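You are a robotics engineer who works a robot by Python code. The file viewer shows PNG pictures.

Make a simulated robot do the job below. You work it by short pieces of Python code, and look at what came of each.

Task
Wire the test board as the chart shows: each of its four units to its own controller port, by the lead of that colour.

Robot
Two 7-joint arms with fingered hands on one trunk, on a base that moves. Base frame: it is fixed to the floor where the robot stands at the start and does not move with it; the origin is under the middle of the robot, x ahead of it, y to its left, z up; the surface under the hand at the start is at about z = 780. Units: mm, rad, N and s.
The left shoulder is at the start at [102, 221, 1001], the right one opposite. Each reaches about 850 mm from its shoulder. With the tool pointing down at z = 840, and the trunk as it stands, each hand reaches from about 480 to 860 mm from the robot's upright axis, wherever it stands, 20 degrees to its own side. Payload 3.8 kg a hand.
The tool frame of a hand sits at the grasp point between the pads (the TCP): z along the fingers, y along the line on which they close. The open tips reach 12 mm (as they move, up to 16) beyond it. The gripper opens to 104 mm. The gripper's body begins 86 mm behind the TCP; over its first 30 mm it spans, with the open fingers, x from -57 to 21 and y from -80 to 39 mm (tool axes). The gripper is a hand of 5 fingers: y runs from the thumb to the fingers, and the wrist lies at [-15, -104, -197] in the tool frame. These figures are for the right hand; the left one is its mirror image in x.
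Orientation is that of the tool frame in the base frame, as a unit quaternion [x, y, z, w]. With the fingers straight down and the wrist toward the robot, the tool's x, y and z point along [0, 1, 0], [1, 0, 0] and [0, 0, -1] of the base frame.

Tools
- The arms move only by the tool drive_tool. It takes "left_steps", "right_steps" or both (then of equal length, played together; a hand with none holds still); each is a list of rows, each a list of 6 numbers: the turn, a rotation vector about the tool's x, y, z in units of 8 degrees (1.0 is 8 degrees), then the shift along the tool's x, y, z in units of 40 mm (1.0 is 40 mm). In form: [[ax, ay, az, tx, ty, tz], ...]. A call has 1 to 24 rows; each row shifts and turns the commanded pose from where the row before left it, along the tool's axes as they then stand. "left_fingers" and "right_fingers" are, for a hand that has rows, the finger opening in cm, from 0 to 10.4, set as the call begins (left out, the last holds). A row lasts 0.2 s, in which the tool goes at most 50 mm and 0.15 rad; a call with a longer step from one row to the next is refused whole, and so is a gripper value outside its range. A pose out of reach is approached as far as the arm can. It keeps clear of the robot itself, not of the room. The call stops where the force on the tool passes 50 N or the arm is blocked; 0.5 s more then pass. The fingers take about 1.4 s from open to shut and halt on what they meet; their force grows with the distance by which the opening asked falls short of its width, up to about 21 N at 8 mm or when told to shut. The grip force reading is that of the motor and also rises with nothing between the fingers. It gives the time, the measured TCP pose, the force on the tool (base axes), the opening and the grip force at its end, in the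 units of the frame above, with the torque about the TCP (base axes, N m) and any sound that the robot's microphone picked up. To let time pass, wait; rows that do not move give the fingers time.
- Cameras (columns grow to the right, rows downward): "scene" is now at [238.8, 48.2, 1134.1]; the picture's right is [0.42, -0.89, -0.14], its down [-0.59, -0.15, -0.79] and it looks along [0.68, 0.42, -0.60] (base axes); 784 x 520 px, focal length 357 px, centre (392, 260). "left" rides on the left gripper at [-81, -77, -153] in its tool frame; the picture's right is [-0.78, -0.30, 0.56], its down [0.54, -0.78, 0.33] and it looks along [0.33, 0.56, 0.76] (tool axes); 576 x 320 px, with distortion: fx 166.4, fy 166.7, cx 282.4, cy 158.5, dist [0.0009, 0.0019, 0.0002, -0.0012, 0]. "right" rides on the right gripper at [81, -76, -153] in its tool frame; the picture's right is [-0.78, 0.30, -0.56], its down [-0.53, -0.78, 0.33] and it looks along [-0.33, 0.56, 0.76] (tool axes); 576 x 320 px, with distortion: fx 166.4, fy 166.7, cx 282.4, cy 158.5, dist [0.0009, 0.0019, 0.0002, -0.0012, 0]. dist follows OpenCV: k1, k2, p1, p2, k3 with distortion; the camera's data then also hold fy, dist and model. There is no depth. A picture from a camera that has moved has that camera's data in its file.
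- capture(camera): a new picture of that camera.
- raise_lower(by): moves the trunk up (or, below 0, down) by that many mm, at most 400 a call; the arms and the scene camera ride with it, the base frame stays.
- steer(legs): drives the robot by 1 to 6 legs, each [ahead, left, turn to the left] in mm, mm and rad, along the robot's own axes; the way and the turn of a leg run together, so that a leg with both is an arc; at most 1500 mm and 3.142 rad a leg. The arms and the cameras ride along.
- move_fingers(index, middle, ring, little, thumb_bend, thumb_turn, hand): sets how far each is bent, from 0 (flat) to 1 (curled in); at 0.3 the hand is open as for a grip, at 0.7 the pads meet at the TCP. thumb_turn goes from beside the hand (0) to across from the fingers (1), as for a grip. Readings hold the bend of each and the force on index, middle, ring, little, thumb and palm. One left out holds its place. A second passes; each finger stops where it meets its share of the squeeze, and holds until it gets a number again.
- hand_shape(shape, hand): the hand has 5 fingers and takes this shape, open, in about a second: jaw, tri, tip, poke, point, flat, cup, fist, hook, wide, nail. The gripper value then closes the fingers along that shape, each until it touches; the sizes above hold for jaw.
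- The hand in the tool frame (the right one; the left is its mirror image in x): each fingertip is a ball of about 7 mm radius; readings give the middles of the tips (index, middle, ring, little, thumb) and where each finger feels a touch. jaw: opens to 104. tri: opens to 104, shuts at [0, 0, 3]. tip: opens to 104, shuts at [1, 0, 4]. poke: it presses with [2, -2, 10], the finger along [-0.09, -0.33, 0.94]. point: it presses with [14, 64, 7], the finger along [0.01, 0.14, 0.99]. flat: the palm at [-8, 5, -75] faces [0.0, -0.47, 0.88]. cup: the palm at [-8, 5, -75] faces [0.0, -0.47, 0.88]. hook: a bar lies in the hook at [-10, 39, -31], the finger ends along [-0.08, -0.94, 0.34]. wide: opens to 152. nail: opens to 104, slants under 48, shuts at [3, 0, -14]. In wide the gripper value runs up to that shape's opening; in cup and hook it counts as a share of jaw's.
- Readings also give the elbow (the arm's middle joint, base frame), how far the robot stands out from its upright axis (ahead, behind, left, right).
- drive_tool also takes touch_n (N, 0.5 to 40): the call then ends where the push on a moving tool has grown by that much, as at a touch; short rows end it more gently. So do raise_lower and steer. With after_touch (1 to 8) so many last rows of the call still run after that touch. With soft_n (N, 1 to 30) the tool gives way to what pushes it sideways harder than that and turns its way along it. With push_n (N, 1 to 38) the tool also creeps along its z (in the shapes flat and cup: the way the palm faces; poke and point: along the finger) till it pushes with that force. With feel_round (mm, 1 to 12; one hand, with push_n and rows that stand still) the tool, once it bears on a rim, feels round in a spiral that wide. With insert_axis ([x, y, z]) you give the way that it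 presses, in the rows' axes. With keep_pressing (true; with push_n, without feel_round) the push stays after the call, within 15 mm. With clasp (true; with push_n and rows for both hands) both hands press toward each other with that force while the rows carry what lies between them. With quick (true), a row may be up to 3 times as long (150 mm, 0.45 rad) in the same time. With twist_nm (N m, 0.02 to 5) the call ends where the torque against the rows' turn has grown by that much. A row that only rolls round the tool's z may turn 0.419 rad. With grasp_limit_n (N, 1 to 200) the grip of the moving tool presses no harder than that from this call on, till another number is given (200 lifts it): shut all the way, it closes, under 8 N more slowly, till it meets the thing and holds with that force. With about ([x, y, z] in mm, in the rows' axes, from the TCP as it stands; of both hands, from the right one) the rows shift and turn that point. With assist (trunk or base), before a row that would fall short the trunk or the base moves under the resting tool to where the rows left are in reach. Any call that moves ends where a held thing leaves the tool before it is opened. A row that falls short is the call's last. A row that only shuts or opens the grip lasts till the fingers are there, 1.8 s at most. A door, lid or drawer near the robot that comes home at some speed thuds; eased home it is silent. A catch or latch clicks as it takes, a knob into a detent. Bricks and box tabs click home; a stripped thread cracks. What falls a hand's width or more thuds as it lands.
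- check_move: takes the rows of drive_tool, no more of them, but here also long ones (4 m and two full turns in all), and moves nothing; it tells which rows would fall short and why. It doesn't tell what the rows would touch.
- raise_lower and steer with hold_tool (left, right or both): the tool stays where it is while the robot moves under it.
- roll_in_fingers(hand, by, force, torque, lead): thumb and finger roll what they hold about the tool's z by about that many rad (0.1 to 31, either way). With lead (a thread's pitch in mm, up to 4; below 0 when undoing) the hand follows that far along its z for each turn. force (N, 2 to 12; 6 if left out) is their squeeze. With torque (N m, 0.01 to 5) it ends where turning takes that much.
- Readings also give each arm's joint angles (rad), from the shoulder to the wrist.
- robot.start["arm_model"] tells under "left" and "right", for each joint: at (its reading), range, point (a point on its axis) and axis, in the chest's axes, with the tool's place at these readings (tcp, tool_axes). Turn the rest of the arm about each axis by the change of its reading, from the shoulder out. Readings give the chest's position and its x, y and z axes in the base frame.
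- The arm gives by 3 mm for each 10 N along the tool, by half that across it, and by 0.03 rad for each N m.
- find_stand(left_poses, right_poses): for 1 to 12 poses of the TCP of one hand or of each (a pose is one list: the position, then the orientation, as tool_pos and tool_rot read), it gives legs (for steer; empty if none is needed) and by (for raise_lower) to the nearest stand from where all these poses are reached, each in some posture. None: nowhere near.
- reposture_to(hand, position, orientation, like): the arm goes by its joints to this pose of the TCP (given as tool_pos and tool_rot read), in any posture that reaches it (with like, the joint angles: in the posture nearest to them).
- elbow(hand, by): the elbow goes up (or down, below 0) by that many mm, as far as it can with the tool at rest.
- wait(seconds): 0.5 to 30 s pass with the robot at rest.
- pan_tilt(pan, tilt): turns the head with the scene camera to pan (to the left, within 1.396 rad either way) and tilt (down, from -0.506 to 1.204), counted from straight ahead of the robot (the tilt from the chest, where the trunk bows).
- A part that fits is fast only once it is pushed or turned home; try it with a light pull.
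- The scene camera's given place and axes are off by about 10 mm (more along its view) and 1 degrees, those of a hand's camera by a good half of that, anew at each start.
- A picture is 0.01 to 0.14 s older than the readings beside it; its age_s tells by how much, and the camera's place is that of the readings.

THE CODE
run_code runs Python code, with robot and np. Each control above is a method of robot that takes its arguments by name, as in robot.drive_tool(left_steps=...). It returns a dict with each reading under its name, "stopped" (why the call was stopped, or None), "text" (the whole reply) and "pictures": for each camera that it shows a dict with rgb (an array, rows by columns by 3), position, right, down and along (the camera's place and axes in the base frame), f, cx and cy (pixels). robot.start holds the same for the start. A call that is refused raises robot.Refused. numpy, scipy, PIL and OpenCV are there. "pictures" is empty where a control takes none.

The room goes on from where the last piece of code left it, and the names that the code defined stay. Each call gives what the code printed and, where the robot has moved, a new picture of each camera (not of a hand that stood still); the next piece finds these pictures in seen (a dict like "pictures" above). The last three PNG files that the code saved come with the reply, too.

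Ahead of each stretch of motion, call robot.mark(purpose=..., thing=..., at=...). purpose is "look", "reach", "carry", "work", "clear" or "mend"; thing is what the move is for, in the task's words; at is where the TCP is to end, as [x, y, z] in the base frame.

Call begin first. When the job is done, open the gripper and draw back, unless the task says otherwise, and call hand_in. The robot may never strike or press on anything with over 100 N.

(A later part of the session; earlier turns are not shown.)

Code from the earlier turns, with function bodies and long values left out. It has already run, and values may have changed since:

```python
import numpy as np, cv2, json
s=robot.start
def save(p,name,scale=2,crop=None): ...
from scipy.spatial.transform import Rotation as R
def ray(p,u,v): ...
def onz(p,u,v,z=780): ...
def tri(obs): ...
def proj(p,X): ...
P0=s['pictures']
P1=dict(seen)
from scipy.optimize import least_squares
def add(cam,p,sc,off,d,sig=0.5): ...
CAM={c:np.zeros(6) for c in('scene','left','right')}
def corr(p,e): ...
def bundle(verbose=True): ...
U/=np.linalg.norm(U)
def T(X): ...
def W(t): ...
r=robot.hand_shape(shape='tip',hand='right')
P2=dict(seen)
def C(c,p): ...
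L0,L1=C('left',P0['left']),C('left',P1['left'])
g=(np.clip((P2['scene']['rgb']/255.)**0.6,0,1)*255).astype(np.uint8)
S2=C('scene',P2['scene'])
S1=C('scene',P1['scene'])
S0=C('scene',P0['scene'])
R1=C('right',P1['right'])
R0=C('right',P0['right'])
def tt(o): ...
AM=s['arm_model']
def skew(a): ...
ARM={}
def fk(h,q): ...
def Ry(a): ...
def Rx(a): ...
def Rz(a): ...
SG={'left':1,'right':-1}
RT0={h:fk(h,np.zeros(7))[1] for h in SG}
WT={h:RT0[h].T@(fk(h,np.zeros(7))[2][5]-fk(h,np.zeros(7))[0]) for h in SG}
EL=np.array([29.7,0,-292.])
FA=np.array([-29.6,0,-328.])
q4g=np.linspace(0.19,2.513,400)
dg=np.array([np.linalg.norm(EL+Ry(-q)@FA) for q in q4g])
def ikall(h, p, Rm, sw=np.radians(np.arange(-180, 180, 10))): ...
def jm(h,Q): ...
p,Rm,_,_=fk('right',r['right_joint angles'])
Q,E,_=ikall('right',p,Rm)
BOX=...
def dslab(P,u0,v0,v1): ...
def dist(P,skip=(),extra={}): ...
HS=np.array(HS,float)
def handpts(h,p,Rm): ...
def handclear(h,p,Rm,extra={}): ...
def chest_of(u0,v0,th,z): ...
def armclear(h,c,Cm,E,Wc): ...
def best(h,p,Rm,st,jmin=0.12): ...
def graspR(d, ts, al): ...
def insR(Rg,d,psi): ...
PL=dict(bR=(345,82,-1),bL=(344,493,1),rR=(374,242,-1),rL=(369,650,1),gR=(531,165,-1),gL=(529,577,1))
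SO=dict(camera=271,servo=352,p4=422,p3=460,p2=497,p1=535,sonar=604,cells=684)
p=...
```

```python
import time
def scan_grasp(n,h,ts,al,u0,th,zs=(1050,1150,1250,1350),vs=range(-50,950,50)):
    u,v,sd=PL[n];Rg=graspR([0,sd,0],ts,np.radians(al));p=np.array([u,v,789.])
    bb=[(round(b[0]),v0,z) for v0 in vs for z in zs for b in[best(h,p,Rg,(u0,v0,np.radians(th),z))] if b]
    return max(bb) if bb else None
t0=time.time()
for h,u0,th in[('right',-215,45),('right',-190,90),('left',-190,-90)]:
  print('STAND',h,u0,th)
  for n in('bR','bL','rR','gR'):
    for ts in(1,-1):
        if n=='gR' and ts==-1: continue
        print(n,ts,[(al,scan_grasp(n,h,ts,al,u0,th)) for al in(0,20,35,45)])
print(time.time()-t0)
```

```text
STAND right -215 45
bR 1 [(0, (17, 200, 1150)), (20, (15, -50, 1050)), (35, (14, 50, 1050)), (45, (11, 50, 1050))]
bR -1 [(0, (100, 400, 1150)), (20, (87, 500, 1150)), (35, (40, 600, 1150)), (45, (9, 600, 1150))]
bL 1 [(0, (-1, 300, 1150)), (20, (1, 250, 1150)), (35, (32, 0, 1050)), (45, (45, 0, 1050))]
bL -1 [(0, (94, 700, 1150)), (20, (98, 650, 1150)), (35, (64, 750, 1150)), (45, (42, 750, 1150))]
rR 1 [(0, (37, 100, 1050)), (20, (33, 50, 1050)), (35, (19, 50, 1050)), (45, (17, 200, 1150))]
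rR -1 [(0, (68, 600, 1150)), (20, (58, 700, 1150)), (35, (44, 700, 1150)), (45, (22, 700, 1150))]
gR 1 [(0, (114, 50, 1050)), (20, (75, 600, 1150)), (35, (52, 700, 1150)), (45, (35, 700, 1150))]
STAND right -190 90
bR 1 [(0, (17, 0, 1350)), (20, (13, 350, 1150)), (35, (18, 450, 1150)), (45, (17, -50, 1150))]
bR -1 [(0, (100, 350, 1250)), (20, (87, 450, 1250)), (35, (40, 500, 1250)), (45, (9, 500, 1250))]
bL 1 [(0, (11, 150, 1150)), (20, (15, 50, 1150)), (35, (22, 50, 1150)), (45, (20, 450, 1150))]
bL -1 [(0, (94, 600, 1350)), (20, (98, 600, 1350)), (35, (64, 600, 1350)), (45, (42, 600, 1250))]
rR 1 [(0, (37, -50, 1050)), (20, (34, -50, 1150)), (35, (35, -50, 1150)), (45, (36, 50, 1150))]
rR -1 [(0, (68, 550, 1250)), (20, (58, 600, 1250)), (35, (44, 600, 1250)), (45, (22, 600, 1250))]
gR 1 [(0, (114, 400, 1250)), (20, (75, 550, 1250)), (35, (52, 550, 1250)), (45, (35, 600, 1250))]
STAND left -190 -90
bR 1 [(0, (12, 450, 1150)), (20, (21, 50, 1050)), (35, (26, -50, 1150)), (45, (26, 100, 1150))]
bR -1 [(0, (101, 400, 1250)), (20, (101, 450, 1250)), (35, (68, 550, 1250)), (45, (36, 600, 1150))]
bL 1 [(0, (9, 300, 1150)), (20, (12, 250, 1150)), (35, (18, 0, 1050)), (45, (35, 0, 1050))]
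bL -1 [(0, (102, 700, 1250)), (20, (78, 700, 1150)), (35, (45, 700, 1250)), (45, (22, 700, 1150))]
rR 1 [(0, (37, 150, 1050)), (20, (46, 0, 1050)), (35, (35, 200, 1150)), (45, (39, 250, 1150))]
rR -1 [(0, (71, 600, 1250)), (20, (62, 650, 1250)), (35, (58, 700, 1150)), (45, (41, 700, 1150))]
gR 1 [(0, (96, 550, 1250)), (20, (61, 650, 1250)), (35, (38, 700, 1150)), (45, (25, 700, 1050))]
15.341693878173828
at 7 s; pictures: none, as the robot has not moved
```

```python
def scan_ins(v,h,sd,ts,al,u0,th,zs=(1100,1200,1300),vs=range(200,800,100),extra={}):
    Rg=graspR([0,sd,0],ts,np.radians(al));p=np.array([434,v,838.]);out=[]
    for psi in range(0,360,20):
        Ri=insR(Rg,[0,sd,0],np.radians(psi));hc=handclear(h,p,Ri,extra)
        bb=[(round(b[0]),v0,z) for v0 in vs for z in zs for b in[best(h,p,Ri,(u0,v0,np.radians(th),z))] if b]
        hd=np.degrees(np.arctan2(-Ri[1,2],-Ri[0,2]))
        if bb and max(bb)[0]>0 and hc[0]>-5: out.append((round(hd),round(hc[0]),max(bb)))
    return out
t0=time.time()
for h,u0,th in[('right',-170,0),('right',-215,45),('right',-190,90)]:
  print('STAND',h,u0,th)
  for ts,al in[(1,20),(1,35),(1,45),(-1,0),(-1,20),(-1,35)]:
    print('case',ts,al,scan_ins(460,h,-1,ts,al,u0,th))
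print(time.time()-t0)
```

```text
STAND right -170 0
case 1 20 []
case 1 35 [(130, 4, (2, 700, 1100))]
case 1 45 [(-90, 1, (7, 700, 1100)), (-70, 1, (15, 700, 1100)), (-50, 5, (13, 600, 1100)), (130, 12, (15, 700, 1100)), (150, -3, (14, 700, 1100))]
case -1 0 []
case -1 20 [(-150, 6, (5, 200, 1100)), (-130, -4, (4, 200, 1100))]
case -1 35 [(70, 13, (16, 700, 1100)), (90, 5, (3, 600, 1100)), (-150, 16, (10, 700, 1100)), (-130, 16, (10, 300, 1100))]
STAND right -215 45
case 1 20 [(130, -4, (26, 700, 1100))]
case 1 35 [(-90, -4, (49, 400, 1200)), (-30, -4, (21, 500, 1200)), (90, -4, (11, 700, 1100)), (110, 0, (33, 700, 1200)), (130, 4, (54, 600, 1200)), (-150, 0, (3, 300, 1100)), (-130, -4, (8, 200, 1100)), (-110, -4, (21, 200, 1100))]
case 1 45 [(-90, 1, (54, 500, 1200)), (-70, 1, (81, 500, 1200)), (-50, 5, (51, 600, 1200)), (-30, 5, (38, 600, 1200)), (90, 5, (11, 700, 1200)), (110, 9, (59, 600, 1200)), (130, 12, (70, 600, 1200)), (150, -3, (35, 700, 1200)), (-170, 6, (18, 300, 1100)), (-150, 7, (8, 300, 1100)), (-130, 5, (12, 200, 1100)), (-110, 5, (27, 200, 1100))]
case -1 0 []
case -1 20 [(30, 4, (12, 700, 1100)), (150, 6, (4, 300, 1100)), (170, 6, (10, 200, 1100)), (-170, 6, (20, 200, 1100)), (-150, 6, (45, 500, 1200)), (-130, -4, (42, 600, 1100))]
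case -1 35 [(-90, -4, (11, 500, 1200)), (30, 14, (36, 700, 1200)), (70, 13, (54, 600, 1200)), (90, 5, (19, 700, 1300)), (150, 16, (9, 300, 1100)), (170, 16, (17, 200, 1100)), (-170, 16, (36, 600, 1200)), (-150, 16, (67, 500, 1200)), (-130, 16, (61, 600, 1200)), (-110, -1, (45, 600, 1100))]
STAND right -190 90
case 1 20 [(130, -4, (26, 700, 1300))]
case 1 35 [(-90, -4, (70, 400, 1200)), (-30, -4, (21, 400, 1200)), (90, -4, (11, 700, 1200)), (110, 0, (33, 700, 1300)), (130, 4, (56, 700, 1300)), (-150, 0, (15, 200, 1200)), (-130, -4, (17, 500, 1200)), (-110, -4, (39, 500, 1200))]
case 1 45 [(-90, 1, (72, 300, 1300)), (-70, 1, (81, 500, 1300)), (-50, 5, (51, 500, 1300)), (-30, 5, (38, 500, 1200)), (90, 5, (11, 700, 1300)), (110, 9, (59, 700, 1300)), (130, 12, (72, 700, 1200)), (150, -3, (35, 700, 1300)), (-170, 6, (22, 500, 1300)), (-150, 7, (18, 200, 1200)), (-130, 5, (20, 600, 1200)), (-110, 5, (40, 500, 1200))]
case -1 0 []
case -1 20 [(30, 4, (12, 700, 1200)), (150, 6, (15, 200, 1200)), (170, 6, (17, 200, 1200)), (-170, 6, (37, 400, 1200)), (-150, 6, (70, 400, 1200)), (-130, -4, (42, 500, 1300))]
case -1 35 [(-90, -4, (11, 400, 1200)), (30, 14, (36, 700, 1300)), (70, 13, (54, 700, 1200)), (90, 5, (19, 700, 1200)), (150, 16, (16, 200, 1200)), (170, 16, (26, 500, 1200)), (-170, 16, (53, 500, 1200)), (-150, 16, (90, 300, 1300)), (-130, 16, (61, 500, 1300)), (-110, -1, (45, 500, 1300))]
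9.633727788925171
at 7 s; pictures: none, as the robot has not moved
```

```python
print('left wall',T(onz(S1,95,362,782)),T(onz(S1,0,415,782)))
HS=np.array([(3,21,-16,8),(6,35,-42,9),(6,28,-80,13),(0,-26,-22,9),(0,-44,-55,13),(0,-42,-95,22),(-10,28,-22,10),(-27,28,-26,10),(-43,22,-38,9),(-10,8,-28,8),(-27,6,-34,8),(-40,4,-40,8),(-44,20,-80,14),(-15,10,-95,25),(-40,-20,-100,18),(-15,-45,-125,36),(-15,-71,-153,42),(81,-76,-153,24),(85,-85,-175,22),(40,-80,-160,12),(-15,-104,-197,50)],float)
def plugs(*names): return {'pl_'+n:(428,440,SO[n]-6,SO[n]+6,819,880) for n in names}
def insHD(case,al,hd):
    # right hand; hd: direction from the TCP to the hand, table frame (0=+u)
    a=np.radians(al);hd=np.radians(hd);hh=np.array([np.cos(hd),np.sin(hd),0]);dn=np.array([0,0,-1.])
    z=-hh*np.cos(a)+dn*np.sin(a);x=(hh*np.sin(a)+dn*np.cos(a))*(1 if case==2 else -1)
    return np.array([x,np.cross(z,x),z]).T
def G(u,v,sd,ts,als): return [(np.array([u,v,789.]),graspR([0,sd,0],ts,np.radians(al)),{},al) for al in als]
def I(n,case,al,hds,pl=()): return [(np.array([434,SO[n],838.]),insHD(case,al,hd),plugs(*pl),hd) for hd in hds]
A=range(-180,180,10)
TASK={'G_bR':G(345,82,-1,-1,[28]),'I_servo':I('servo',2,28,A),'G_bL':G(344,493,1,-1,[35]),'I_p2':I('p2',1,35,A,['servo']),
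'G_rR':G(374,242,-1,-1,[25]),'I_p3':I('p3',2,25,A,['servo','p2']),'G_rL':G(369,650,1,-1,[30]),'I_cells':I('cells',1,30,A,['p2','p3']),'I_cells2':I('cells',2,28,A,['p2']),
'G_gR':G(531,165,-1,1,[30]),'I_p1':I('p1',1,30,A,['p2','p3','cells']),'I_p1b':I('p1',2,30,A,['p2','p3','cells']),'G_gL':G(529,170,1,1,[30]),'I_cam':I('camera',2,30,A,['servo']),'I_cam1':I('camera',1,30,A,['servo']),
'G_yR':G(30,55,-1,1,[45]),'I_sonar':I('sonar',1,45,A,['p1','p2','cells']),'I_sonar2':I('sonar',2,30,A,['p1','p2','cells']),'I_p4':I('p4',2,30,A,['p3','servo','p2']),'I_p41':I('p4',1,45,A,['p3','servo','p2'])}
for k,c in TASK.items():
    hc=[(c_[3],)+handclear('right',c_[0],c_[1],c_[2]) for c_ in c]
    if k[0]=='I':
        TASK[k]=[c_ for c_,h_ in zip(c,hc) if h_[1]>-1];print(k,[(h_[0],round(h_[1])) for h_ in hc if h_[1]>-1])
    else: print(k,hc)
def evalstand(st):
    o={}
    for k,c in TASK.items():
        bb=[(round(b[0]),c_[3]) for c_ in c for b in[best('right',c_[0],c_[1],st)] if b]
        o[k]=max(bb) if bb else (-99,0)
    return o
print(list(TASK))
for u0,th in[(-215,45),(-220,65),(-190,90)]:
  for z in(1130,1230):
    for v0 in(400,550,700):
        print((u0,v0,th,z),[v[0] for v in evalstand((u0,v0,np.radians(th),z)).values()])
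```

```text
left wall [ 396.7 1367.7  782. ] [ 150.  1381.5  782. ]
G_bR [(28, 7.280905219113038, 'table', 7)]
I_servo [(-180, 15), (-170, 15), (-160, 15), (-150, 15), (-140, 15), (-130, 15), (-120, 10), (-110, 1), (110, 0), (120, 5), (130, 10), (140, 15), (150, 15), (160, 15), (170, 15)]
G_bL [(35, 8.295468901966252, 'board', 4)]
I_p2 [(-150, 0), (110, 0), (120, 0), (130, 1)]
G_rR [(25, -5.0, 'board', 3)]
I_p3 [(-170, 2), (-160, 7), (-150, 13), (-140, 14)]
G_rL [(30, 0.0, 'board', 3)]
I_cells [(-180, 0), (140, 5), (150, 7), (160, 5), (170, 3)]
I_cells2 [(-130, 5), (110, 2), (120, 6), (130, 9), (140, 13)]
G_gR [(30, 8.060206326539166, 'fcam', 17)]
I_p1 []
I_p1b [(30, 2), (100, 0)]
G_gL [(30, 6.0166604983953675, 'table', 7)]
I_cam [(-180, 15), (-170, 15), (-160, 15), (-150, 15), (-140, 15), (-130, 15), (-120, 15), (-110, 13), (-100, 7), (-90, 3), (130, 6), (140, 14), (150, 15), (160, 15), (170, 15)]
I_cam1 [(-180, 0), (150, 6), (160, 5), (170, 3)]
G_yR [(45, -0.7730436560845693, 'chart', 1)]
I_sonar [(130, 3), (140, 2), (150, 4), (160, 12), (170, 4)]
I_sonar2 [(-100, 0)]
I_p4 [(-170, 0), (-160, 5), (-150, 0), (80, 0)]
I_p41 [(-180, 2), (-170, 7), (-160, 7), (-150, 7), (-140, 5), (-130, 5), (-20, 5), (110, 3), (120, 1)]
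['G_bR', 'I_servo', 'G_bL', 'I_p2', 'G_rR', 'I_p3', 'G_rL', 'I_cells', 'I_cells2', 'G_gR', 'I_p1', 'I_p1b', 'G_gL', 'I_cam', 'I_cam1', 'G_yR', 'I_sonar', 'I_sonar2', 'I_p4', 'I_p41']
(-215, 400, 45, 1130) [62, 81, 64, 0, 58, 64, 27, -46, 45, 60, -99, -2, 76, 77, 43, -99, -16, 29, 54, 25]
(-215, 550, 45, 1130) [62, 62, 64, -14, 58, 65, 59, -38, 45, 60, -99, 1, 8, 42, 43, 23, 6, 41, 56, 61]
(-215, 700, 45, 1130) [-99, 15, 64, 60, 55, 46, 59, 19, 45, 48, -99, 27, -99, 4, 43, 123, 35, 41, 42, 61]
(-215, 400, 45, 1230) [62, 60, 64, -10, 58, 28, -99, -99, 45, 60, -99, -17, 44, 59, 32, -99, -99, -99, 56, 20]
(-215, 550, 45, 1230) [44, 38, 64, 18, 58, 48, 59, 13, 45, 60, -99, -4, -99, 19, 15, 98, -13, 41, 52, 61]
(-215, 700, 45, 1230) [-99, 16, 55, 48, 29, 16, 59, 53, 44, 24, -99, -14, -99, -3, 32, 128, 40, -99, 18, 61]
(-220, 400, 65, 1130) [62, 83, 64, -2, 58, 73, 59, 32, 45, 60, -99, 5, 65, 71, 43, -99, 7, 41, 63, 61]
(-220, 550, 65, 1130) [49, 51, 64, 48, 58, 67, 59, 32, 45, 60, -99, 16, -99, 21, 43, 7, 71, 41, 61, 61]
(-220, 700, 65, 1130) [-99, 19, 56, 60, 20, 24, 50, 85, 115, -7, -99, 27, -99, 6, 43, 82, 78, 25, 21, 61]
(-220, 400, 65, 1230) [62, 90, 64, 21, 58, 74, 59, 22, 45, 60, -99, -1, 72, 77, 43, 57, -12, 41, 69, 61]
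(-220, 550, 65, 1230) [50, 51, 64, 43, 58, 70, 59, 85, 45, 60, -99, 5, -99, 24, 43, 82, 66, 41, 63, 61]
(-220, 700, 65, 1230) [-99, 26, -1, 60, -99, 28, 59, 96, 115, -99, -99, 27, -99, -1, 43, 128, 78, -99, 25, 61]
(-190, 400, 90, 1130) [-99, 29, 64, 56, 58, 74, 59, 96, 99, 60, -99, 27, 3, 19, 43, -2, 63, 41, 72, 61]
(-190, 550, 90, 1130) [-99, 27, 64, 60, -99, -37, 59, 96, 115, 5, -99, 27, -99, 13, 43, -53, 78, 41, 18, 61]
(-190, 700, 90, 1130) [-99, -8, -31, 60, -99, -37, 59, 96, 115, -99, -99, 27, -99, -19, 22, -99, 78, -99, 18, 61]
(-190, 400, 90, 1230) [62, 90, 64, 60, 58, 75, 59, 83, 81, 60, -99, 10, 35, 69, 52, 6, 45, 41, 80, 61]
(-190, 550, 90, 1230) [-99, 34, -30, 60, 58, 62, 59, 96, 115, 60, -99, 27, -99, 18, 53, -9, 78, 41, 63, 61]
(-190, 700, 90, 1230) [-99, 8, 10, 60, -99, 11, -16, 96, 115, -99, -99, 27, -99, 0, 23, -99, 78, -99, 18, 61]
at 7 s; pictures: none, as the robot has not moved
```

```python
from scipy.spatial.transform import Slerp
def pose(h,rr=None):
    rr=rr or r
    return np.array(rr[h+'_tool_pos'],float),R.from_quat(rr[h+'_tool_rot']).as_matrix()
def interp(p0,R0,way,mm=40,rad=0.13):
    out=[]
    for p1,R1_ in way:
        rv=R.from_matrix(R0.T@R1_).as_rotvec();n=max(1,int(np.ceil(max(np.linalg.norm(p1-p0)/mm,np.linalg.norm(rv)/rad))))
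        out+=[(p0+(p1-p0)*k/n,R0@R.from_rotvec(rv*k/n).as_matrix()) for k in range(1,n+1)]
        p0,R0=p1,R1_
    return out
def rows_of(p0,R0,ps):
    rows=[]
    for p1,R1_ in ps:
        rows.append([float(x) for x in np.r_[R.from_matrix(R0.T@R1_).as_rotvec()/np.radians(8),R0.T@(p1-p0)/40]]);p0,R0=p1,R1_
    return rows
def brief(rr,h='right'):
    print('stopped:',rr['stopped'],'| t',rr['time_s'])
    for k in('tool_pos','tool_rot','ft_force','torque','gripper_width','finger_force','finger forces','joint angles','elbow'): print(' ',k,rr[h+'_'+k],end=';')
    print('\n  chest',rr['chest position'],'base',rr['robot x, y, heading'])
    ex=[l for l in rr['text'].split('\n') if not l.startswith(('left_','right_','time_s','trunk travel','robot x','stands out','chest ','head pan'))];print('  ',ex)
robot.mark(purpose="look",thing="room between the trunk and the table",at=[380,390,1300])
r=robot.raise_lower(by=-105)
print(r['chest position'],r['chest axes'])
p0,R0_=pose('left');wc=p0+R0_@WT['left']
Rd=R.from_rotvec(np.array(P1['left']['down'])*np.radians(30)).as_matrix()
Rd=R.from_rotvec(np.array([0,1,0])*np.radians(22)).as_matrix()@Rd
print('cam axis',Rd@P1['left']['along'])
R1_=Rd@R0_;p1=wc-R1_@WT['left'];print(p0,p1)
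rows=rows_of(p0,R0_,interp(p0,R0_,[(p1,R1_)]))
print(robot.check_move(left_steps=rows)['text'])
```

```text
[-9.8, -0.5, 1223.3] [[0.9976, 0.0, -0.069], [0.0, 1.0, 0.0001], [0.069, -0.0001, 0.9976]]
cam axis [-0.  -0.1 -1. ]
[ 412.1  434.1 1308.1] [ 270.5  340.4 1313.2]
every row is in reach
left fingertips at the last pose, as now bent (base frame): [[315.0, 321.0, 1279.0], [314.0, 336.0, 1271.0], [317.0, 353.0, 1266.0], [325.0, 374.0, 1275.0], [223.0, 353.0, 1344.0]]
at 10 s; pictures: scene, right, left
```

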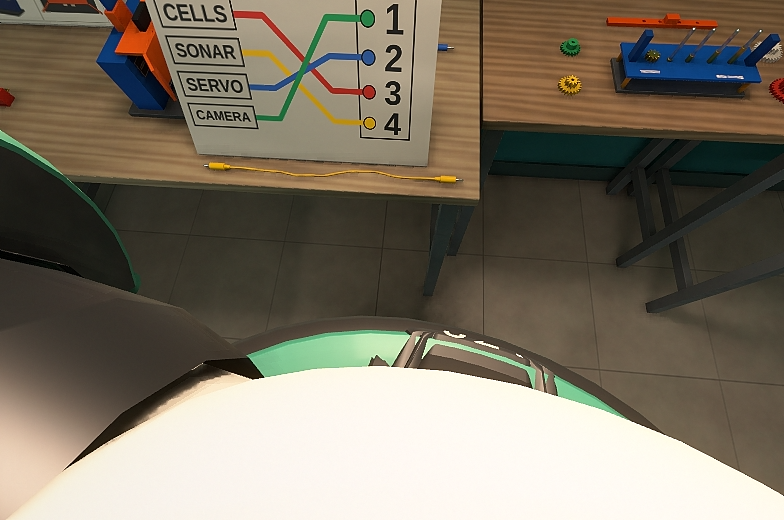

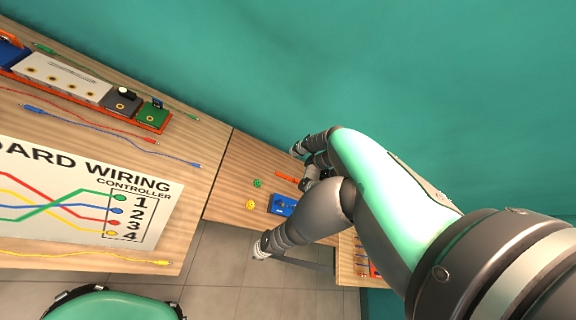

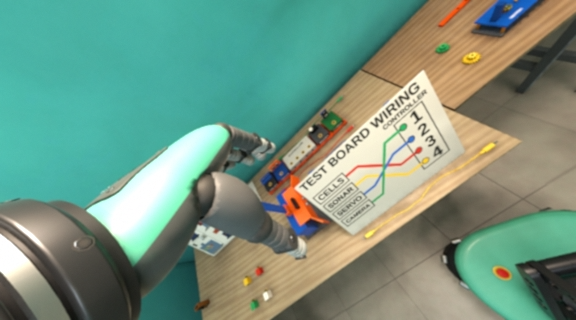

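```python
P3=dict(seen)
r=robot.drive_tool(left_steps=rows)
brief(r,'left');print(p1,R.from_matrix(R1_).as_quat().round(3).tolist())
P4=dict(r['pictures']);print(P4.keys())
g=(np.clip((P4['left']['rgb']/255.)**0.6,0,1)*255).astype(np.uint8)
save(g,'l.png',5,(276,40,576,320))
```

```text
stopped: None | t 13.6
  tool_pos [272.0, 339.9, 1312.0];  tool_rot [0.687, 0.616, -0.378, -0.077];  ft_force [0.4, 0.4, -0.4];  torque [-0.01, -0.01, -0.03];  gripper_width 103.7;  finger_force 0.0;  finger forces [0.0, 0.0, 0.0, 0.0, 0.0, 0.0];  joint angles [0.272, 1.873, 0.405, 1.688, 2.461, -1.962, 0.522];  elbow [35.1, 496.6, 1324.0];
  chest [-9.3, -0.4, 1223.4] base [-3.5, 2.7, 0.0]
   ["left joints allow a turn about the tool's z of: [1.047, -1.047]"]
[ 270.5  340.4 1313.2] [0.685, 0.618, -0.376, -0.077]
dict_keys([])
Traceback (most recent call last):
  File "code14", line 5, in <module>
    g=(np.clip((P4['left']['rgb']/255.)**0.6,0,1)*255).astype(np.uint8)
                ~~^^^^^^^^
KeyError: 'left'
at 14 s; pictures: scene, left
```

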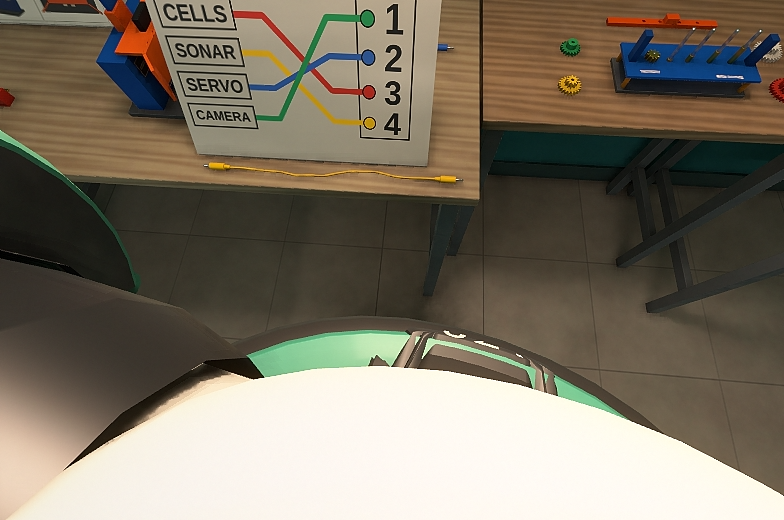

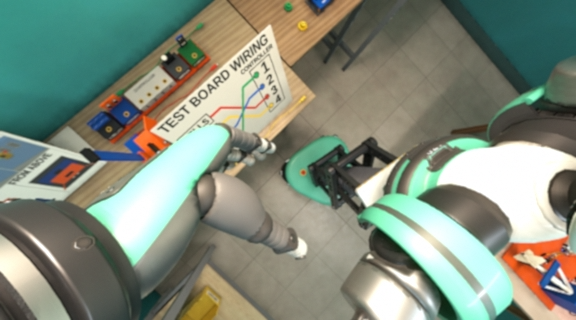

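```python
P4=dict(seen)
def gam(p,g=0.65): return (np.clip((p['rgb']/255.)**g,0,1)*255).astype(np.uint8)
L4=C('left',P4['left']);print(L4['position'],L4['along'])
save(gam(P4['left']),'l.png',9,(270,110,430,250))
save(gam(P4['left']),'l2.png',3)
print('pan room',[T(onz(L4,*uv,782)) for uv in[(207,264),(160,320),(270,320),(452,131),(490,124)]])
```

```text
[ 308.   337.4 1492. ] [-0.  -0.1 -1. ]
pan room [array([-179.6,  812.6,  782. ]), array([-203.1, 1073.7,  782. ]), array([-532.4,  803.2,  782. ]), array([-574.2, -390.3,  782. ]), array([-696.3, -571. ,  782. ])]
at 14 s; pictures: l.png, l2.png
```

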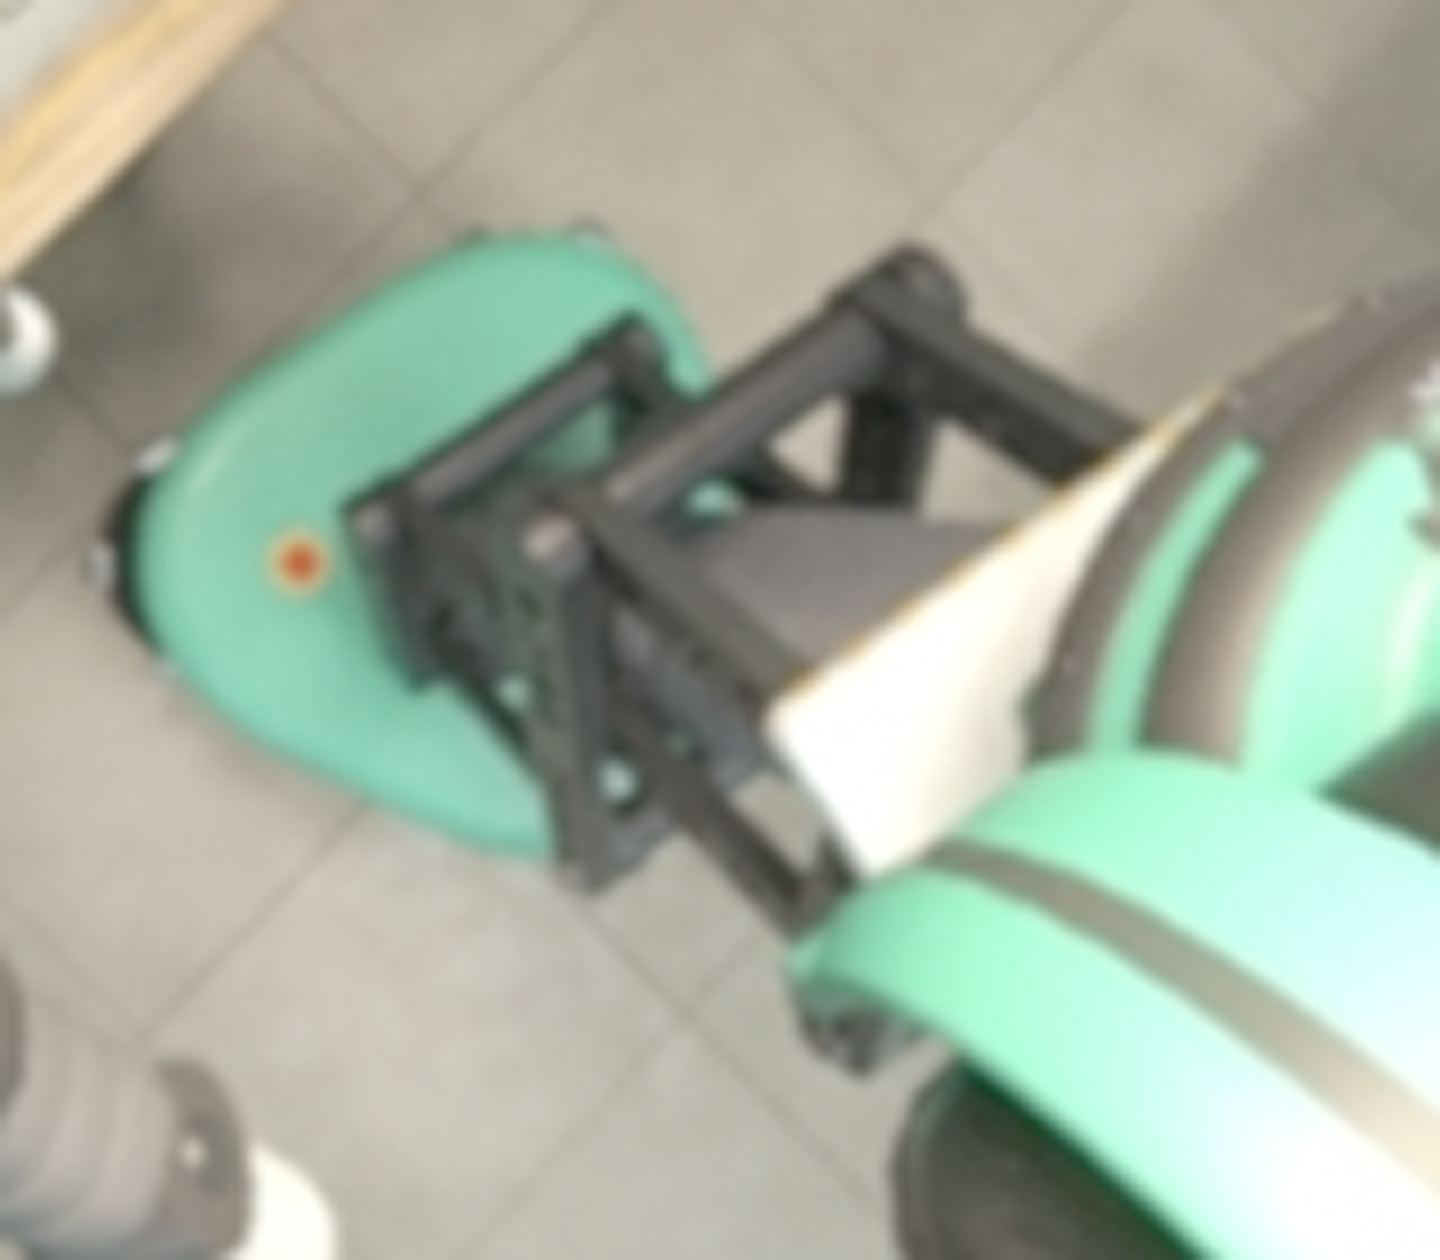

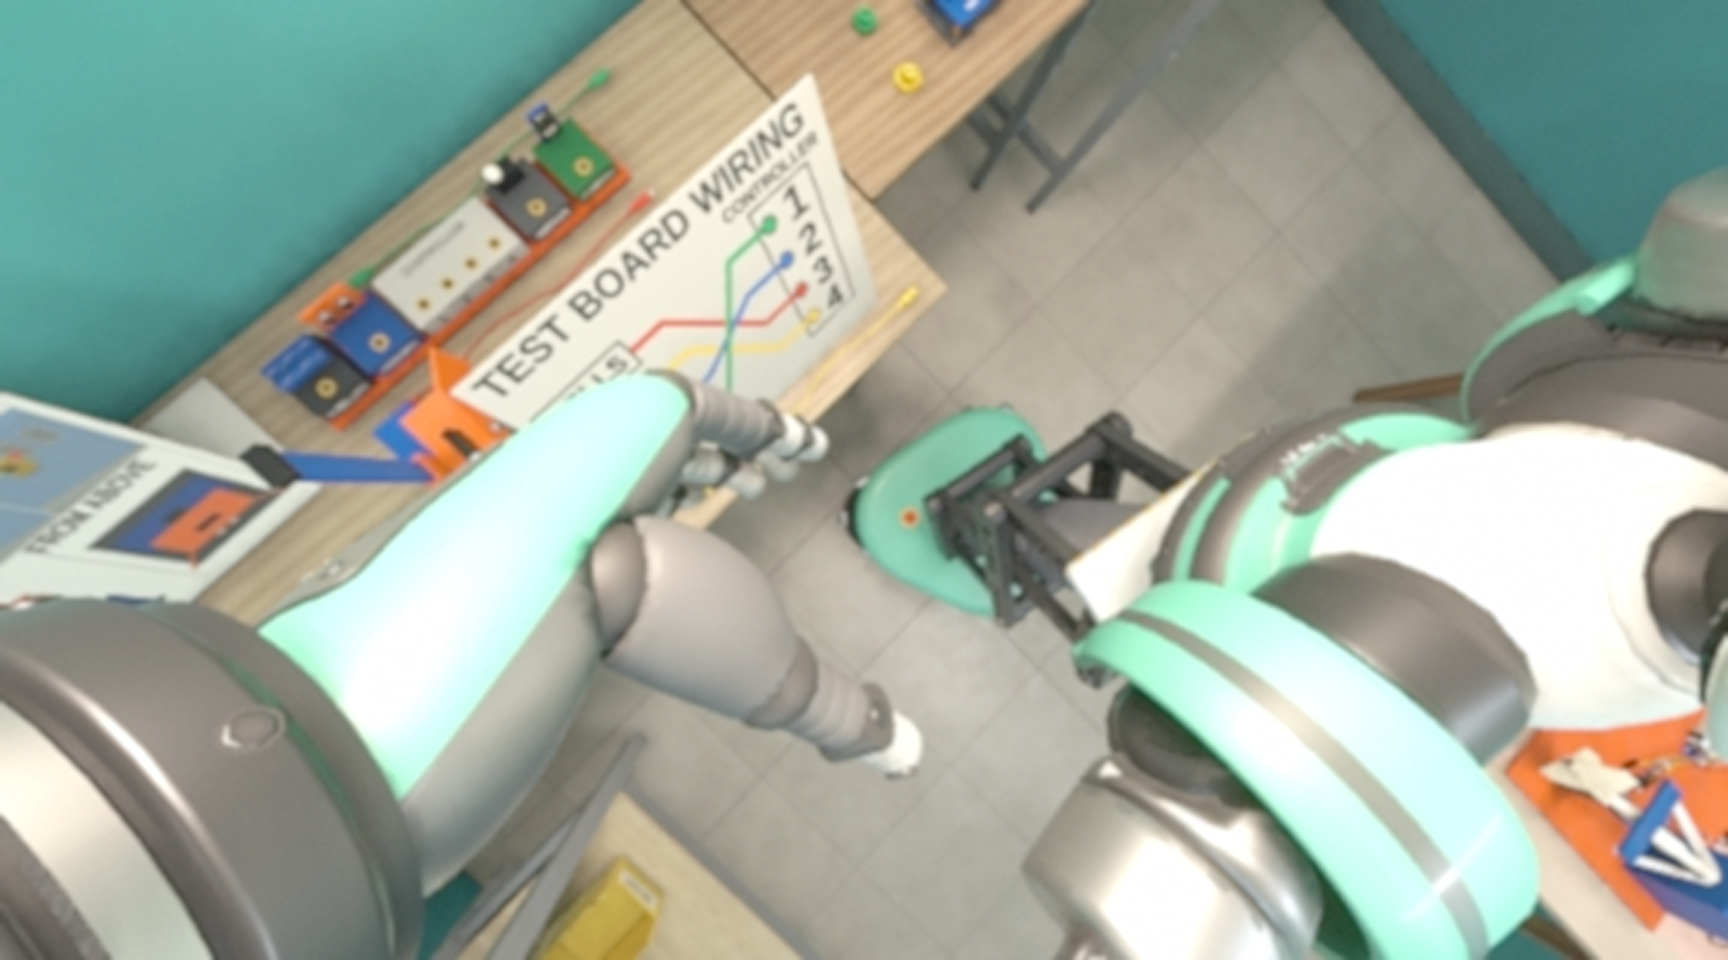

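```python
def sym(p,a,b,y0=2.7):
    f=lambda x:np.r_[proj(p,[x[0],y0+x[1],x[2]])-a,proj(p,[x[0],y0-x[1],x[2]])-b]
    o=least_squares(f,[100,100,600]);return o.x,o.fun
cv=lambda x,y:(270+x/9,110+y/9)
print('upper bar',sym(L4,cv(525,535),cv(905,250)))
print('lower bar',sym(L4,cv(350,515),cv(632,318)))
def ony(p,uv,y): o,d=ray(p,*uv);return o+d*(y-o[1])/d[1]
for n,uv in[('plate corner',cv(770,715)),('rear joint 1',cv(590,885)),('rear joint 2',cv(850,1065)),('front',cv(525,535))]:
    print(n,[ony(L4,uv,y) for y in(110,125,140,160)])
print('plate edge', [ (z,onz(L4,*cv(770,715),z),onz(L4,*cv(1215,400),z)) for z in(800,850,900,950)])
for z in(0,200,400,600,782,900):
    print(z,'trolley',[T(onz(L4,x/3,y/3,z)) for x,y in[(640,738),(620,785),(815,958),(470,950)]])
print('base',[onz(L4,*cv(x,y),z) for x,y,z in[(90,575,80),(585,225,100),(330,800,200),(300,330,200)]])
print('back table',[T(onz(L4,x/3,y/3,782)) for x,y in[(1355,392),(1490,790),(1600,958)]],'wall',T(onz(L4,1320/3,0,0)),T(onz(L4,1560/3,285/3,0)))
```

```text
upper bar (array([134.4, 121. , 799.7]), array([-0.5, -0.8,  0.5,  0.8]))
lower bar (array([133.4, 122.2, 494.8]), array([-0.1, -0.2,  0.1,  0.2]))
plate corner [array([ 37.7, 110. , 905.4]), array([ 55.5, 125. , 944.1]), array([ 73.4, 140. , 982.8]), array([  97.1,  160. , 1034.4])]
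rear joint 1 [array([-206.6,  110. ,  426.6]), array([-172.7,  125. ,  496.8]), array([-138.7,  140. ,  567.1]), array([-93.5, 160. , 660.8])]
rear joint 2 [array([-221.1,  110. ,  733.3]), array([-186.2,  125. ,  783.4]), array([-151.3,  140. ,  833.4]), array([-104.8,  160. ,  900.1])]
front [array([119.2, 110. , 755.9]), array([131.7, 125. , 804.4]), array([144.1, 140. , 853. ]), array([160.7, 160. , 917.7])]
plate edge [(800, array([-10.9,  69.1, 800. ]), array([ -14.6, -217. ,  800. ])), (850, array([ 12.1,  88.5, 850. ]), array([   8.7, -176.9,  850. ])), (900, array([ 35.2, 107.9, 900. ]), array([  32. , -136.9,  900. ])), (950, array([ 58.2, 127.3, 950. ]), array([ 55.4, -96.8, 950. ]))]
0 trolley [array([-255.9, 1166.3,    0. ]), array([-310.1, 1293. ,    0. ]), array([-1074.6,  1271.7,     0. ]), array([-336.9, 1851.3,   -0. ])]
200 trolley [array([-227.8, 1059. ,  200. ]), array([-274.8, 1168.7,  200. ]), array([-936.8, 1150.3,  200. ]), array([-298. , 1652.2,  200. ])]
400 trolley [array([-199.8,  951.7,  400. ]), array([-239.4, 1044.4,  400. ]), array([-799. , 1028.9,  400. ]), array([-259.1, 1453.1,  400. ])]
600 trolley [array([-171.7,  844.4,  600. ]), array([-204.1,  920.2,  600. ]), array([-661.2,  907.4,  600. ]), array([-220.2, 1253.9,  600. ])]
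782 trolley [array([-146.2,  746.8,  782. ]), array([-172. ,  807.1,  782. ]), array([-535.8,  796.9,  782. ]), array([-184.7, 1072.7,  782. ])]
900 trolley [array([-129.6,  683.5,  900. ]), array([-151.1,  733.7,  900. ]), array([-454.5,  725.3,  900. ]), array([-161.8,  955.3,  900. ])]
base [array([151.6, 277.5,  80. ]), array([ 167.2, -310.7,  100. ]), array([-117.3,  215.2,  200. ]), array([240.9,   9.4, 200. ])]
back table [array([-571.8, -390.1,  782. ]), array([-1192.3,  -100.1,   782. ]), array([-1523.4,   -40.9,   782. ])] wall [ -115.9 -2087.1     0. ] [-1447.5 -2097.6     0. ]
at 14 s; pictures: none, as the robot has not moved
```

```python
def chest_of(u0,v0,th,z):
    pit=np.radians(np.interp(z,[1014,1223,1328],[18.9,3.96,0.6]));x=np.interp(z,[1014,1223,1328],[68,-6.3,-24])
    return np.array([u0+x*np.cos(th),v0+x*np.sin(th),z]),Rz(th)@Ry(pit)
SEQ=[('G_gR',G(531,165,-1,1,[30])),('I_cam',I('camera',1,30,[150])),('G_gL',G(529,190,1,1,[28])),('I_p1',I('p1',2,28,[-150])),
('G_bL',G(344,493,1,-1,[35])),('I_servo',I('servo',1,35,[150])),('G_bR',G(345,82,-1,-1,[28])),('I_p2',I('p2',2,28,[-150])),
('G_rL',G(369,650,1,-1,[30])),('I_cells',I('cells',1,30,[150])),('G_rR',G(350,300,-1,-1,[28])),('I_p3',I('p3',2,28,[-150])),
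('G_yR',G(30,55,-1,1,[40])),('I_sonar',I('sonar',1,40,[160])),('G_yL',G(340,280,-1,-1,[28])),('I_p4',I('p4',2,28,[-160]))]
for th in(55,65,75,85):
    u0=-(138*np.cos(np.radians(th))+125*np.sin(np.radians(th))+35)
    for v0 in(360,420,480):
        print((round(u0),v0,th),[round(b[0]) if b else None for n,c in SEQ for b in[best('right',c[0][0],c[0][1],(u0,v0,np.radians(th),1223))]])
st=(-198,420,np.radians(70),1223)
print(r['right_joint angles'])
for n,c in SEQ:
    b=best('right',c[0][0],c[0][1],st)
    if not b: print(n,None);continue
    Q=b[4][b[3]>min(25,b[0]-15)];print(n,round(b[0]),len(Q))
    for sgn in(1,-1):
        q=Q[Q[:,5]*sgn>0]
        if len(q): print('    ',q[jm('right',q).argmax()].round(2).tolist(),len(q))
```

```text
(-217, 360, 55) [60, 39, 83, 42, 64, -1, 62, 36, None, None, 63, 59, None, None, 61, 43]
(-217, 420, 55) [60, 35, 70, 58, 64, -1, 62, 60, 59, None, 63, 59, 53, -35, 61, 42]
(-217, 480, 55) [60, 27, 48, 60, 64, -1, 62, 60, 59, None, 63, 58, 81, -22, 61, 42]
(-207, 360, 65) [60, 43, 103, 69, 64, -1, 62, 69, 59, None, 63, 69, None, -44, 61, 52]
(-207, 420, 65) [60, 43, 90, 69, 64, -1, 62, 69, 59, None, 63, 69, 59, -4, 61, 51]
(-207, 480, 65) [60, 43, 63, 69, 64, -1, 62, 69, 59, None, 63, 69, 55, 28, 61, 51]
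(-191, 360, 75) [60, 43, 112, 78, 64, -1, 62, 78, 59, None, 63, 78, 40, -12, 61, 60]
(-191, 420, 75) [60, 43, 90, 78, 64, -1, 62, 78, 59, None, 63, 78, 62, 22, 61, 60]
(-191, 480, 75) [60, 43, 62, 78, 64, -1, 62, 78, 59, 60, 63, 77, 90, 53, 61, 60]
(-172, 360, 85) [60, 43, 93, 86, 64, -1, 62, 85, 59, None, 63, 85, -58, 12, 61, 67]
(-172, 420, 85) [60, 43, 89, 86, 64, -1, -43, 86, 59, 45, 63, 86, -45, 44, 61, 67]
(-172, 480, 85) [60, 43, 46, 85, 64, -1, 62, 85, 59, 60, 63, 85, -50, 71, 61, -32]
[2.162, 0.028, -1.499, 0.833, -1.703, 1.539, -2.34]
G_gR 60 28
     [0.98, 1.91, -2.13, 1.5, -2.63, 0.63, -1.44] 11
     [0.14, 1.83, -1.56, 1.5, 0.47, -0.52, 2.07] 17
I_cam 43 8
     [-0.67, 1.7, -0.39, 1.79, -2.07, 1.6, 1.11] 4
     [-0.67, 1.7, -0.39, 1.79, 1.07, -1.6, -2.03] 4
G_gL 2 2
     [1.91, 2.39, -2.37, 1.07, -0.4, 0.49, 2.41] 1
     [1.91, 2.39, -2.37, 1.07, 2.74, -0.49, -0.73] 1
I_p1 74 18
     [-0.22, 1.84, -1.07, 1.84, 1.71, 0.99, -1.3] 9
     [-0.22, 1.84, -1.07, 1.84, -1.43, -0.99, 1.84] 9
G_bL 64 14
     [0.39, 1.7, -1.37, 1.47, -0.13, 1.05, -0.19] 10
     [1.52, 0.49, 2.32, 1.47, -1.63, -1.73, 2.17] 4
I_servo -1 4
     [1.15, 1.49, -1.95, 1.72, -2.08, 1.8, 0.95] 2
     [1.15, 1.49, -1.95, 1.72, 1.06, -1.8, -2.19] 2
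G_bR 62 14
     [0.16, 1.72, -1.74, 1.25, -0.63, 1.08, 0.25] 10
     [0.75, 1.77, -2.18, 1.25, 2.33, -1.14, -2.81] 4
I_p2 74 20
     [-0.31, 1.87, -1.11, 1.83, 1.69, 1.12, -1.25] 10
     [-0.31, 1.87, -1.11, 1.83, -1.45, -1.12, 1.89] 10
G_rL 59 8
     [0.85, 1.33, -1.39, 1.16, -0.58, 1.14, 0.35] 5
     [0.29, 1.21, -0.57, 1.16, 2.21, -1.27, -2.65] 3
I_cells None
G_rR 63 16
     [0.05, 1.67, -1.03, 1.43, -0.98, 1.36, 0.85] 9
     [0.05, 1.67, -1.03, 1.43, 2.16, -1.36, -2.29] 7
I_p3 74 22
     [0.06, 1.84, -1.49, 1.8, 1.56, 1.12, -1.22] 11
     [0.06, 1.84, -1.49, 1.8, -1.58, -1.12, 1.92] 11
G_yR 61 3
     [1.81, 2.2, 2.35, 2.13, 2.63, 1.76, -0.6] 1
     [1.81, 2.2, 2.35, 2.13, -0.52, -1.76, 2.54] 2
I_sonar 10 2
     [1.56, -0.15, 2.37, 1.15, 0.02, 1.12, 0.19] 2
G_yL 61 15
     [-0.25, 1.75, -0.87, 1.48, -0.87, 1.25, 0.79] 9
     [0.52, 1.7, -1.51, 1.48, 2.12, -1.34, -2.29] 6
I_p4 56 18
     [-0.18, 1.86, -1.38, 1.87, 1.79, 1.26, -1.27] 9
     [-0.18, 1.86, -1.38, 1.87, -1.35, -1.26, 1.87] 9
at 14 s; pictures: none, as the robot has not moved
```

```python
def ikstep(h,q,p,Rm,it=30):
    q=np.array(q,float);rg=ARM[h]['rng']
    for _ in range(it):
        pp,Rr_,pts,axs=fk(h,q);e=np.r_[(p-pp)/1000,R.from_matrix(Rm@Rr_.T).as_rotvec()*0.3]
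        if np.linalg.norm(e)<2e-5: break
        J=np.vstack([np.cross(axs,pp-pts).T/1000,axs.T*0.3])
        dq=J.T@np.linalg.solve(J@J.T+1e-4*np.eye(6),e)
        lim=((q<=rg[:,0]+.031)&(dq<0))|((q>=rg[:,1]-.031)&(dq>0))
        if lim.any(): J[:,lim]=0;dq=J.T@np.linalg.solve(J@J.T+1e-4*np.eye(6),e)
        q=np.clip(q+dq*min(1,.2/np.abs(dq).max()),rg[:,0]+.03,rg[:,1]-.03)
    return q,np.linalg.norm(e)*1000
TH0=np.arctan2(U[1],U[0]);MT=Rz(TH0)   # table axes in base frame
def poseT(rr=None,h='right'):
    p,Rm=pose(h,rr);return T(p),MT.T@Rm
def chestT(rr=None):
    rr=rr or r;return T(np.array(rr['chest position'])),MT.T@R.from_matrix(np.array(rr['chest axes']).T).as_matrix()
def twist(d,th):
    if abs(th)<1e-6: return d
    return (Rz(-th/2)[:2,:2]@d)*(th/2)/np.sin(th/2)
b0=T(np.array([-3.5,2.7,0]));dth=np.radians(75)+TH0
d1=(MT@np.array([0,300,0]))[:2];tw=twist(d1,dth);print('leg',tw,dth)
pT,RT=poseT();q=np.array(r['right_joint angles'])
for k in np.linspace(0,1,21):
    a=dth*k;dd=Rz(a/2)[:2,:2]@(tw*k)*(np.sinc(a/2/np.pi));bb=b0+MT.T@np.r_[dd,0]
    c,Cm=chest_of(bb[0],bb[1],a-TH0,1223);q,e=ikstep('right',q,Cm.T@(pT-c),Cm.T@RT)
    if round(k*20)%4==0: print(bb,q.round(2).tolist(),round(e,1),c+Cm@fk('right',q)[2][3])
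st=(-191,480,np.radians(75),1223);c,Cm=chest_of(*st)
pp,Rr_,_,_=fk('right',q);pT,RT=c+Cm@pp,Cm@Rr_;print('after leg 2',pT)
def clq(q,st_,extra={},h='right'):
    c,Cm=chest_of(*st_) if len(st_)==4 else st_;pp,Rr_,pts,_=fk(h,q)
    a,E=armclear(h,c,Cm,pts[3][None],pts[5]);return a[0],handclear(h,c+Cm@pp,Cm@Rr_,extra),E[0]
def simpath(q,way,st_,extra={},show=True,mm=30,rad=0.1):
    c,Cm=chest_of(*st_) if len(st_)==4 else st_;pp,Rr_,_,_=fk('right',q);p0,R0_=c+Cm@pp,Cm@Rr_
    for w in way:
        mins=[999,(999,),0]
        for p1,R1_ in interp(p0,R0_,[w],mm,rad):
            q,e=ikstep('right',q,Cm.T@(p1-c),Cm.T@R1_);a,hc,E=clq(q,st_,extra);mins=[min(mins[0],a),min(mins[1],hc),max(mins[2],e)]
        p0,R0_=w
        if show: print('   ->',w[0],'q',q.round(2).tolist(),'elbow',E,'arm %.0f (end %.0f) hand %.0f %s err %.1f'%(mins[0],a,mins[1][0],mins[1][1:],mins[2]))
    return q
Rg=graspR([0,-1,0],1,np.radians(30))
q1=simpath(q,[(np.array([500,170,950.]),Rg),(np.array([531,165,789.]),Rg)],st)
for hd in(-90,-120):
    Ri=insHD(1,30,hd);print(hd)
    q2=simpath(q1,[(np.array([520,150,900.]),Rg),(np.array([450,120,1220.]),Ri),(np.array([434,271,900.]),Ri),(np.array([434,271,840.]),Ri)],st)
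```

```text
leg [175.  279.9] 1.5007820982074525
[-416.2   96.6    0. ] [2.16, 0.04, -1.5, 0.84, -1.7, 1.54, -2.34] 0.0 [-174.  -156.3 1368.4]
[-379.   150.9    0. ] [2.23, 0.73, -1.52, 1.51, -1.72, 1.72, -2.13] 0.0 [-107.7 -215.4 1353.4]
[-359.6  213.7    0. ] [2.38, 1.3, -1.51, 1.84, -1.77, 1.95, -2.19] 0.0 [ -61.9 -196.9 1292.5]
[-359.6  279.5    0. ] [2.94, 1.84, -1.78, 1.9, -2.14, 1.98, -2.63] 99.4 [  -8.   -91.2 1170.4]
[-379.   342.4    0. ] [1.7, 2.4, -0.62, 1.74, -1.78, 1.97, -2.78] 0.0 [-104.5  -32.3 1232.5]
[-416.2  396.6    0. ] [1.74, 2.54, -0.5, 1.45, -2.1, 1.98, -2.97] 60.7 [ -82.5  100.  1223.9]
after leg 2 [ 417.5  133.5 1316.3]
   -> [500. 170. 950.] q [0.64, 2.46, -1.95, 1.83, -2.55, 0.4, -1.53] elbow [ 198.1  283.5 1390.5] arm 35 (end 154) hand -4 ('wall', 2) err 88.6
   -> [531. 165. 789.] q [1.18, 2.04, -2.45, 1.41, -2.8, 0.47, -1.29] elbow [ 261.7  275.7 1251.4] arm 60 (end 60) hand 8 ('fcam', 17) err 0.0
-90
   -> [520. 150. 900.] q [0.79, 2.31, -2.09, 1.65, -2.64, 0.39, -1.48] elbow [ 223.6  270.6 1343.7] arm 86 (end 135) hand 23 ('fcam', 17) err 0.0
   -> [ 450.  120. 1220.] q [1.06, 2.52, -2.46, 0.63, -2.3, -1.71, -0.56] elbow [ 157.3  211.3 1325. ] arm 139 (end 190) hand 36 ('wall', 1) err 0.0
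   -> [434. 271. 900.] q [1.43, 2.54, -2.54, 1.33, -2.44, -1.02, -1.2] elbow [ 145.5  185.5 1243.8] arm 20 (end 20) hand 16 ('fcam', 7) err 5.9
   -> [434. 271. 840.] q [1.74, 2.54, -2.54, 1.08, -2.76, -1.0, -1.04] elbow [ 146.4  188.9 1174. ] arm -6 (end -6) hand -10 ('fcam', 6) err 29.2
-120
   -> [520. 150. 900.] q [0.79, 2.31, -2.09, 1.65, -2.64, 0.39, -1.48] elbow [ 223.6  270.6 1343.7] arm 86 (end 135) hand 23 ('fcam', 17) err 0.0
   -> [ 450.  120. 1220.] q [0.34, 2.53, -2.54, 1.5, -1.59, -1.33, -0.8] elbow [ 183.1  325.1 1435.4] arm 141 (end 191) hand 36 ('wall', 1) err 37.5
   -> [434. 271. 900.] q [1.13, 2.54, -2.54, 1.85, -1.46, -0.85, -1.81] elbow [ 150.1  202.6 1312. ] arm -5 (end -5) hand 2 ('chart', 20) err 90.2
   -> [434. 271. 840.] q [1.3, 2.54, -2.54, 1.76, -1.46, -0.66, -1.86] elbow [ 146.8  190.3 1273.3] arm -6 (end -4) hand -9 ('fcam', 6) err 93.0
at 14 s; pictures: none, as the robot has not moved
```

```python
robot.mark(purpose="reach",thing="green lead, from a stand beside the table",at=[float(x) for x in W([531,165,789])])
r=robot.steer(legs=[[float(tw[0]),float(tw[1]),float(dth)]])
brief(r)
def baseT():
    b=r['robot x, y, heading'];return T(np.array([b[0],b[1],0]))[:2],np.degrees(b[2]-TH0)
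print(baseT(),r['stands out'])
```

```text
stopped: None | t 18.8
  tool_pos [-72.3, 891.2, 1308.7];  tool_rot [0.019, 1.0, -0.003, 0.0];  ft_force [-0.7, -0.1, 0.3];  torque [-0.03, -0.02, -0.03];  gripper_width 97.7;  finger_force 0.0;  finger forces [0.0, 0.0, 0.0, 0.0, 0.1, 0.0];  joint angles [2.162, 0.028, -1.499, 0.833, -1.703, 1.539, -2.339];  elbow [146.2, 569.1, 1370.5];
  chest [-66.3, 286.0, 1224.7] base [-68.5, 295.1, 1.531]
   ['cut short: leg 1']
(array([-424.3,  396.1]), np.float64(76.73135823845378)) [662.0, 390.0, 564.0, 292.0]
at 19 s; pictures: scene, right, left
```

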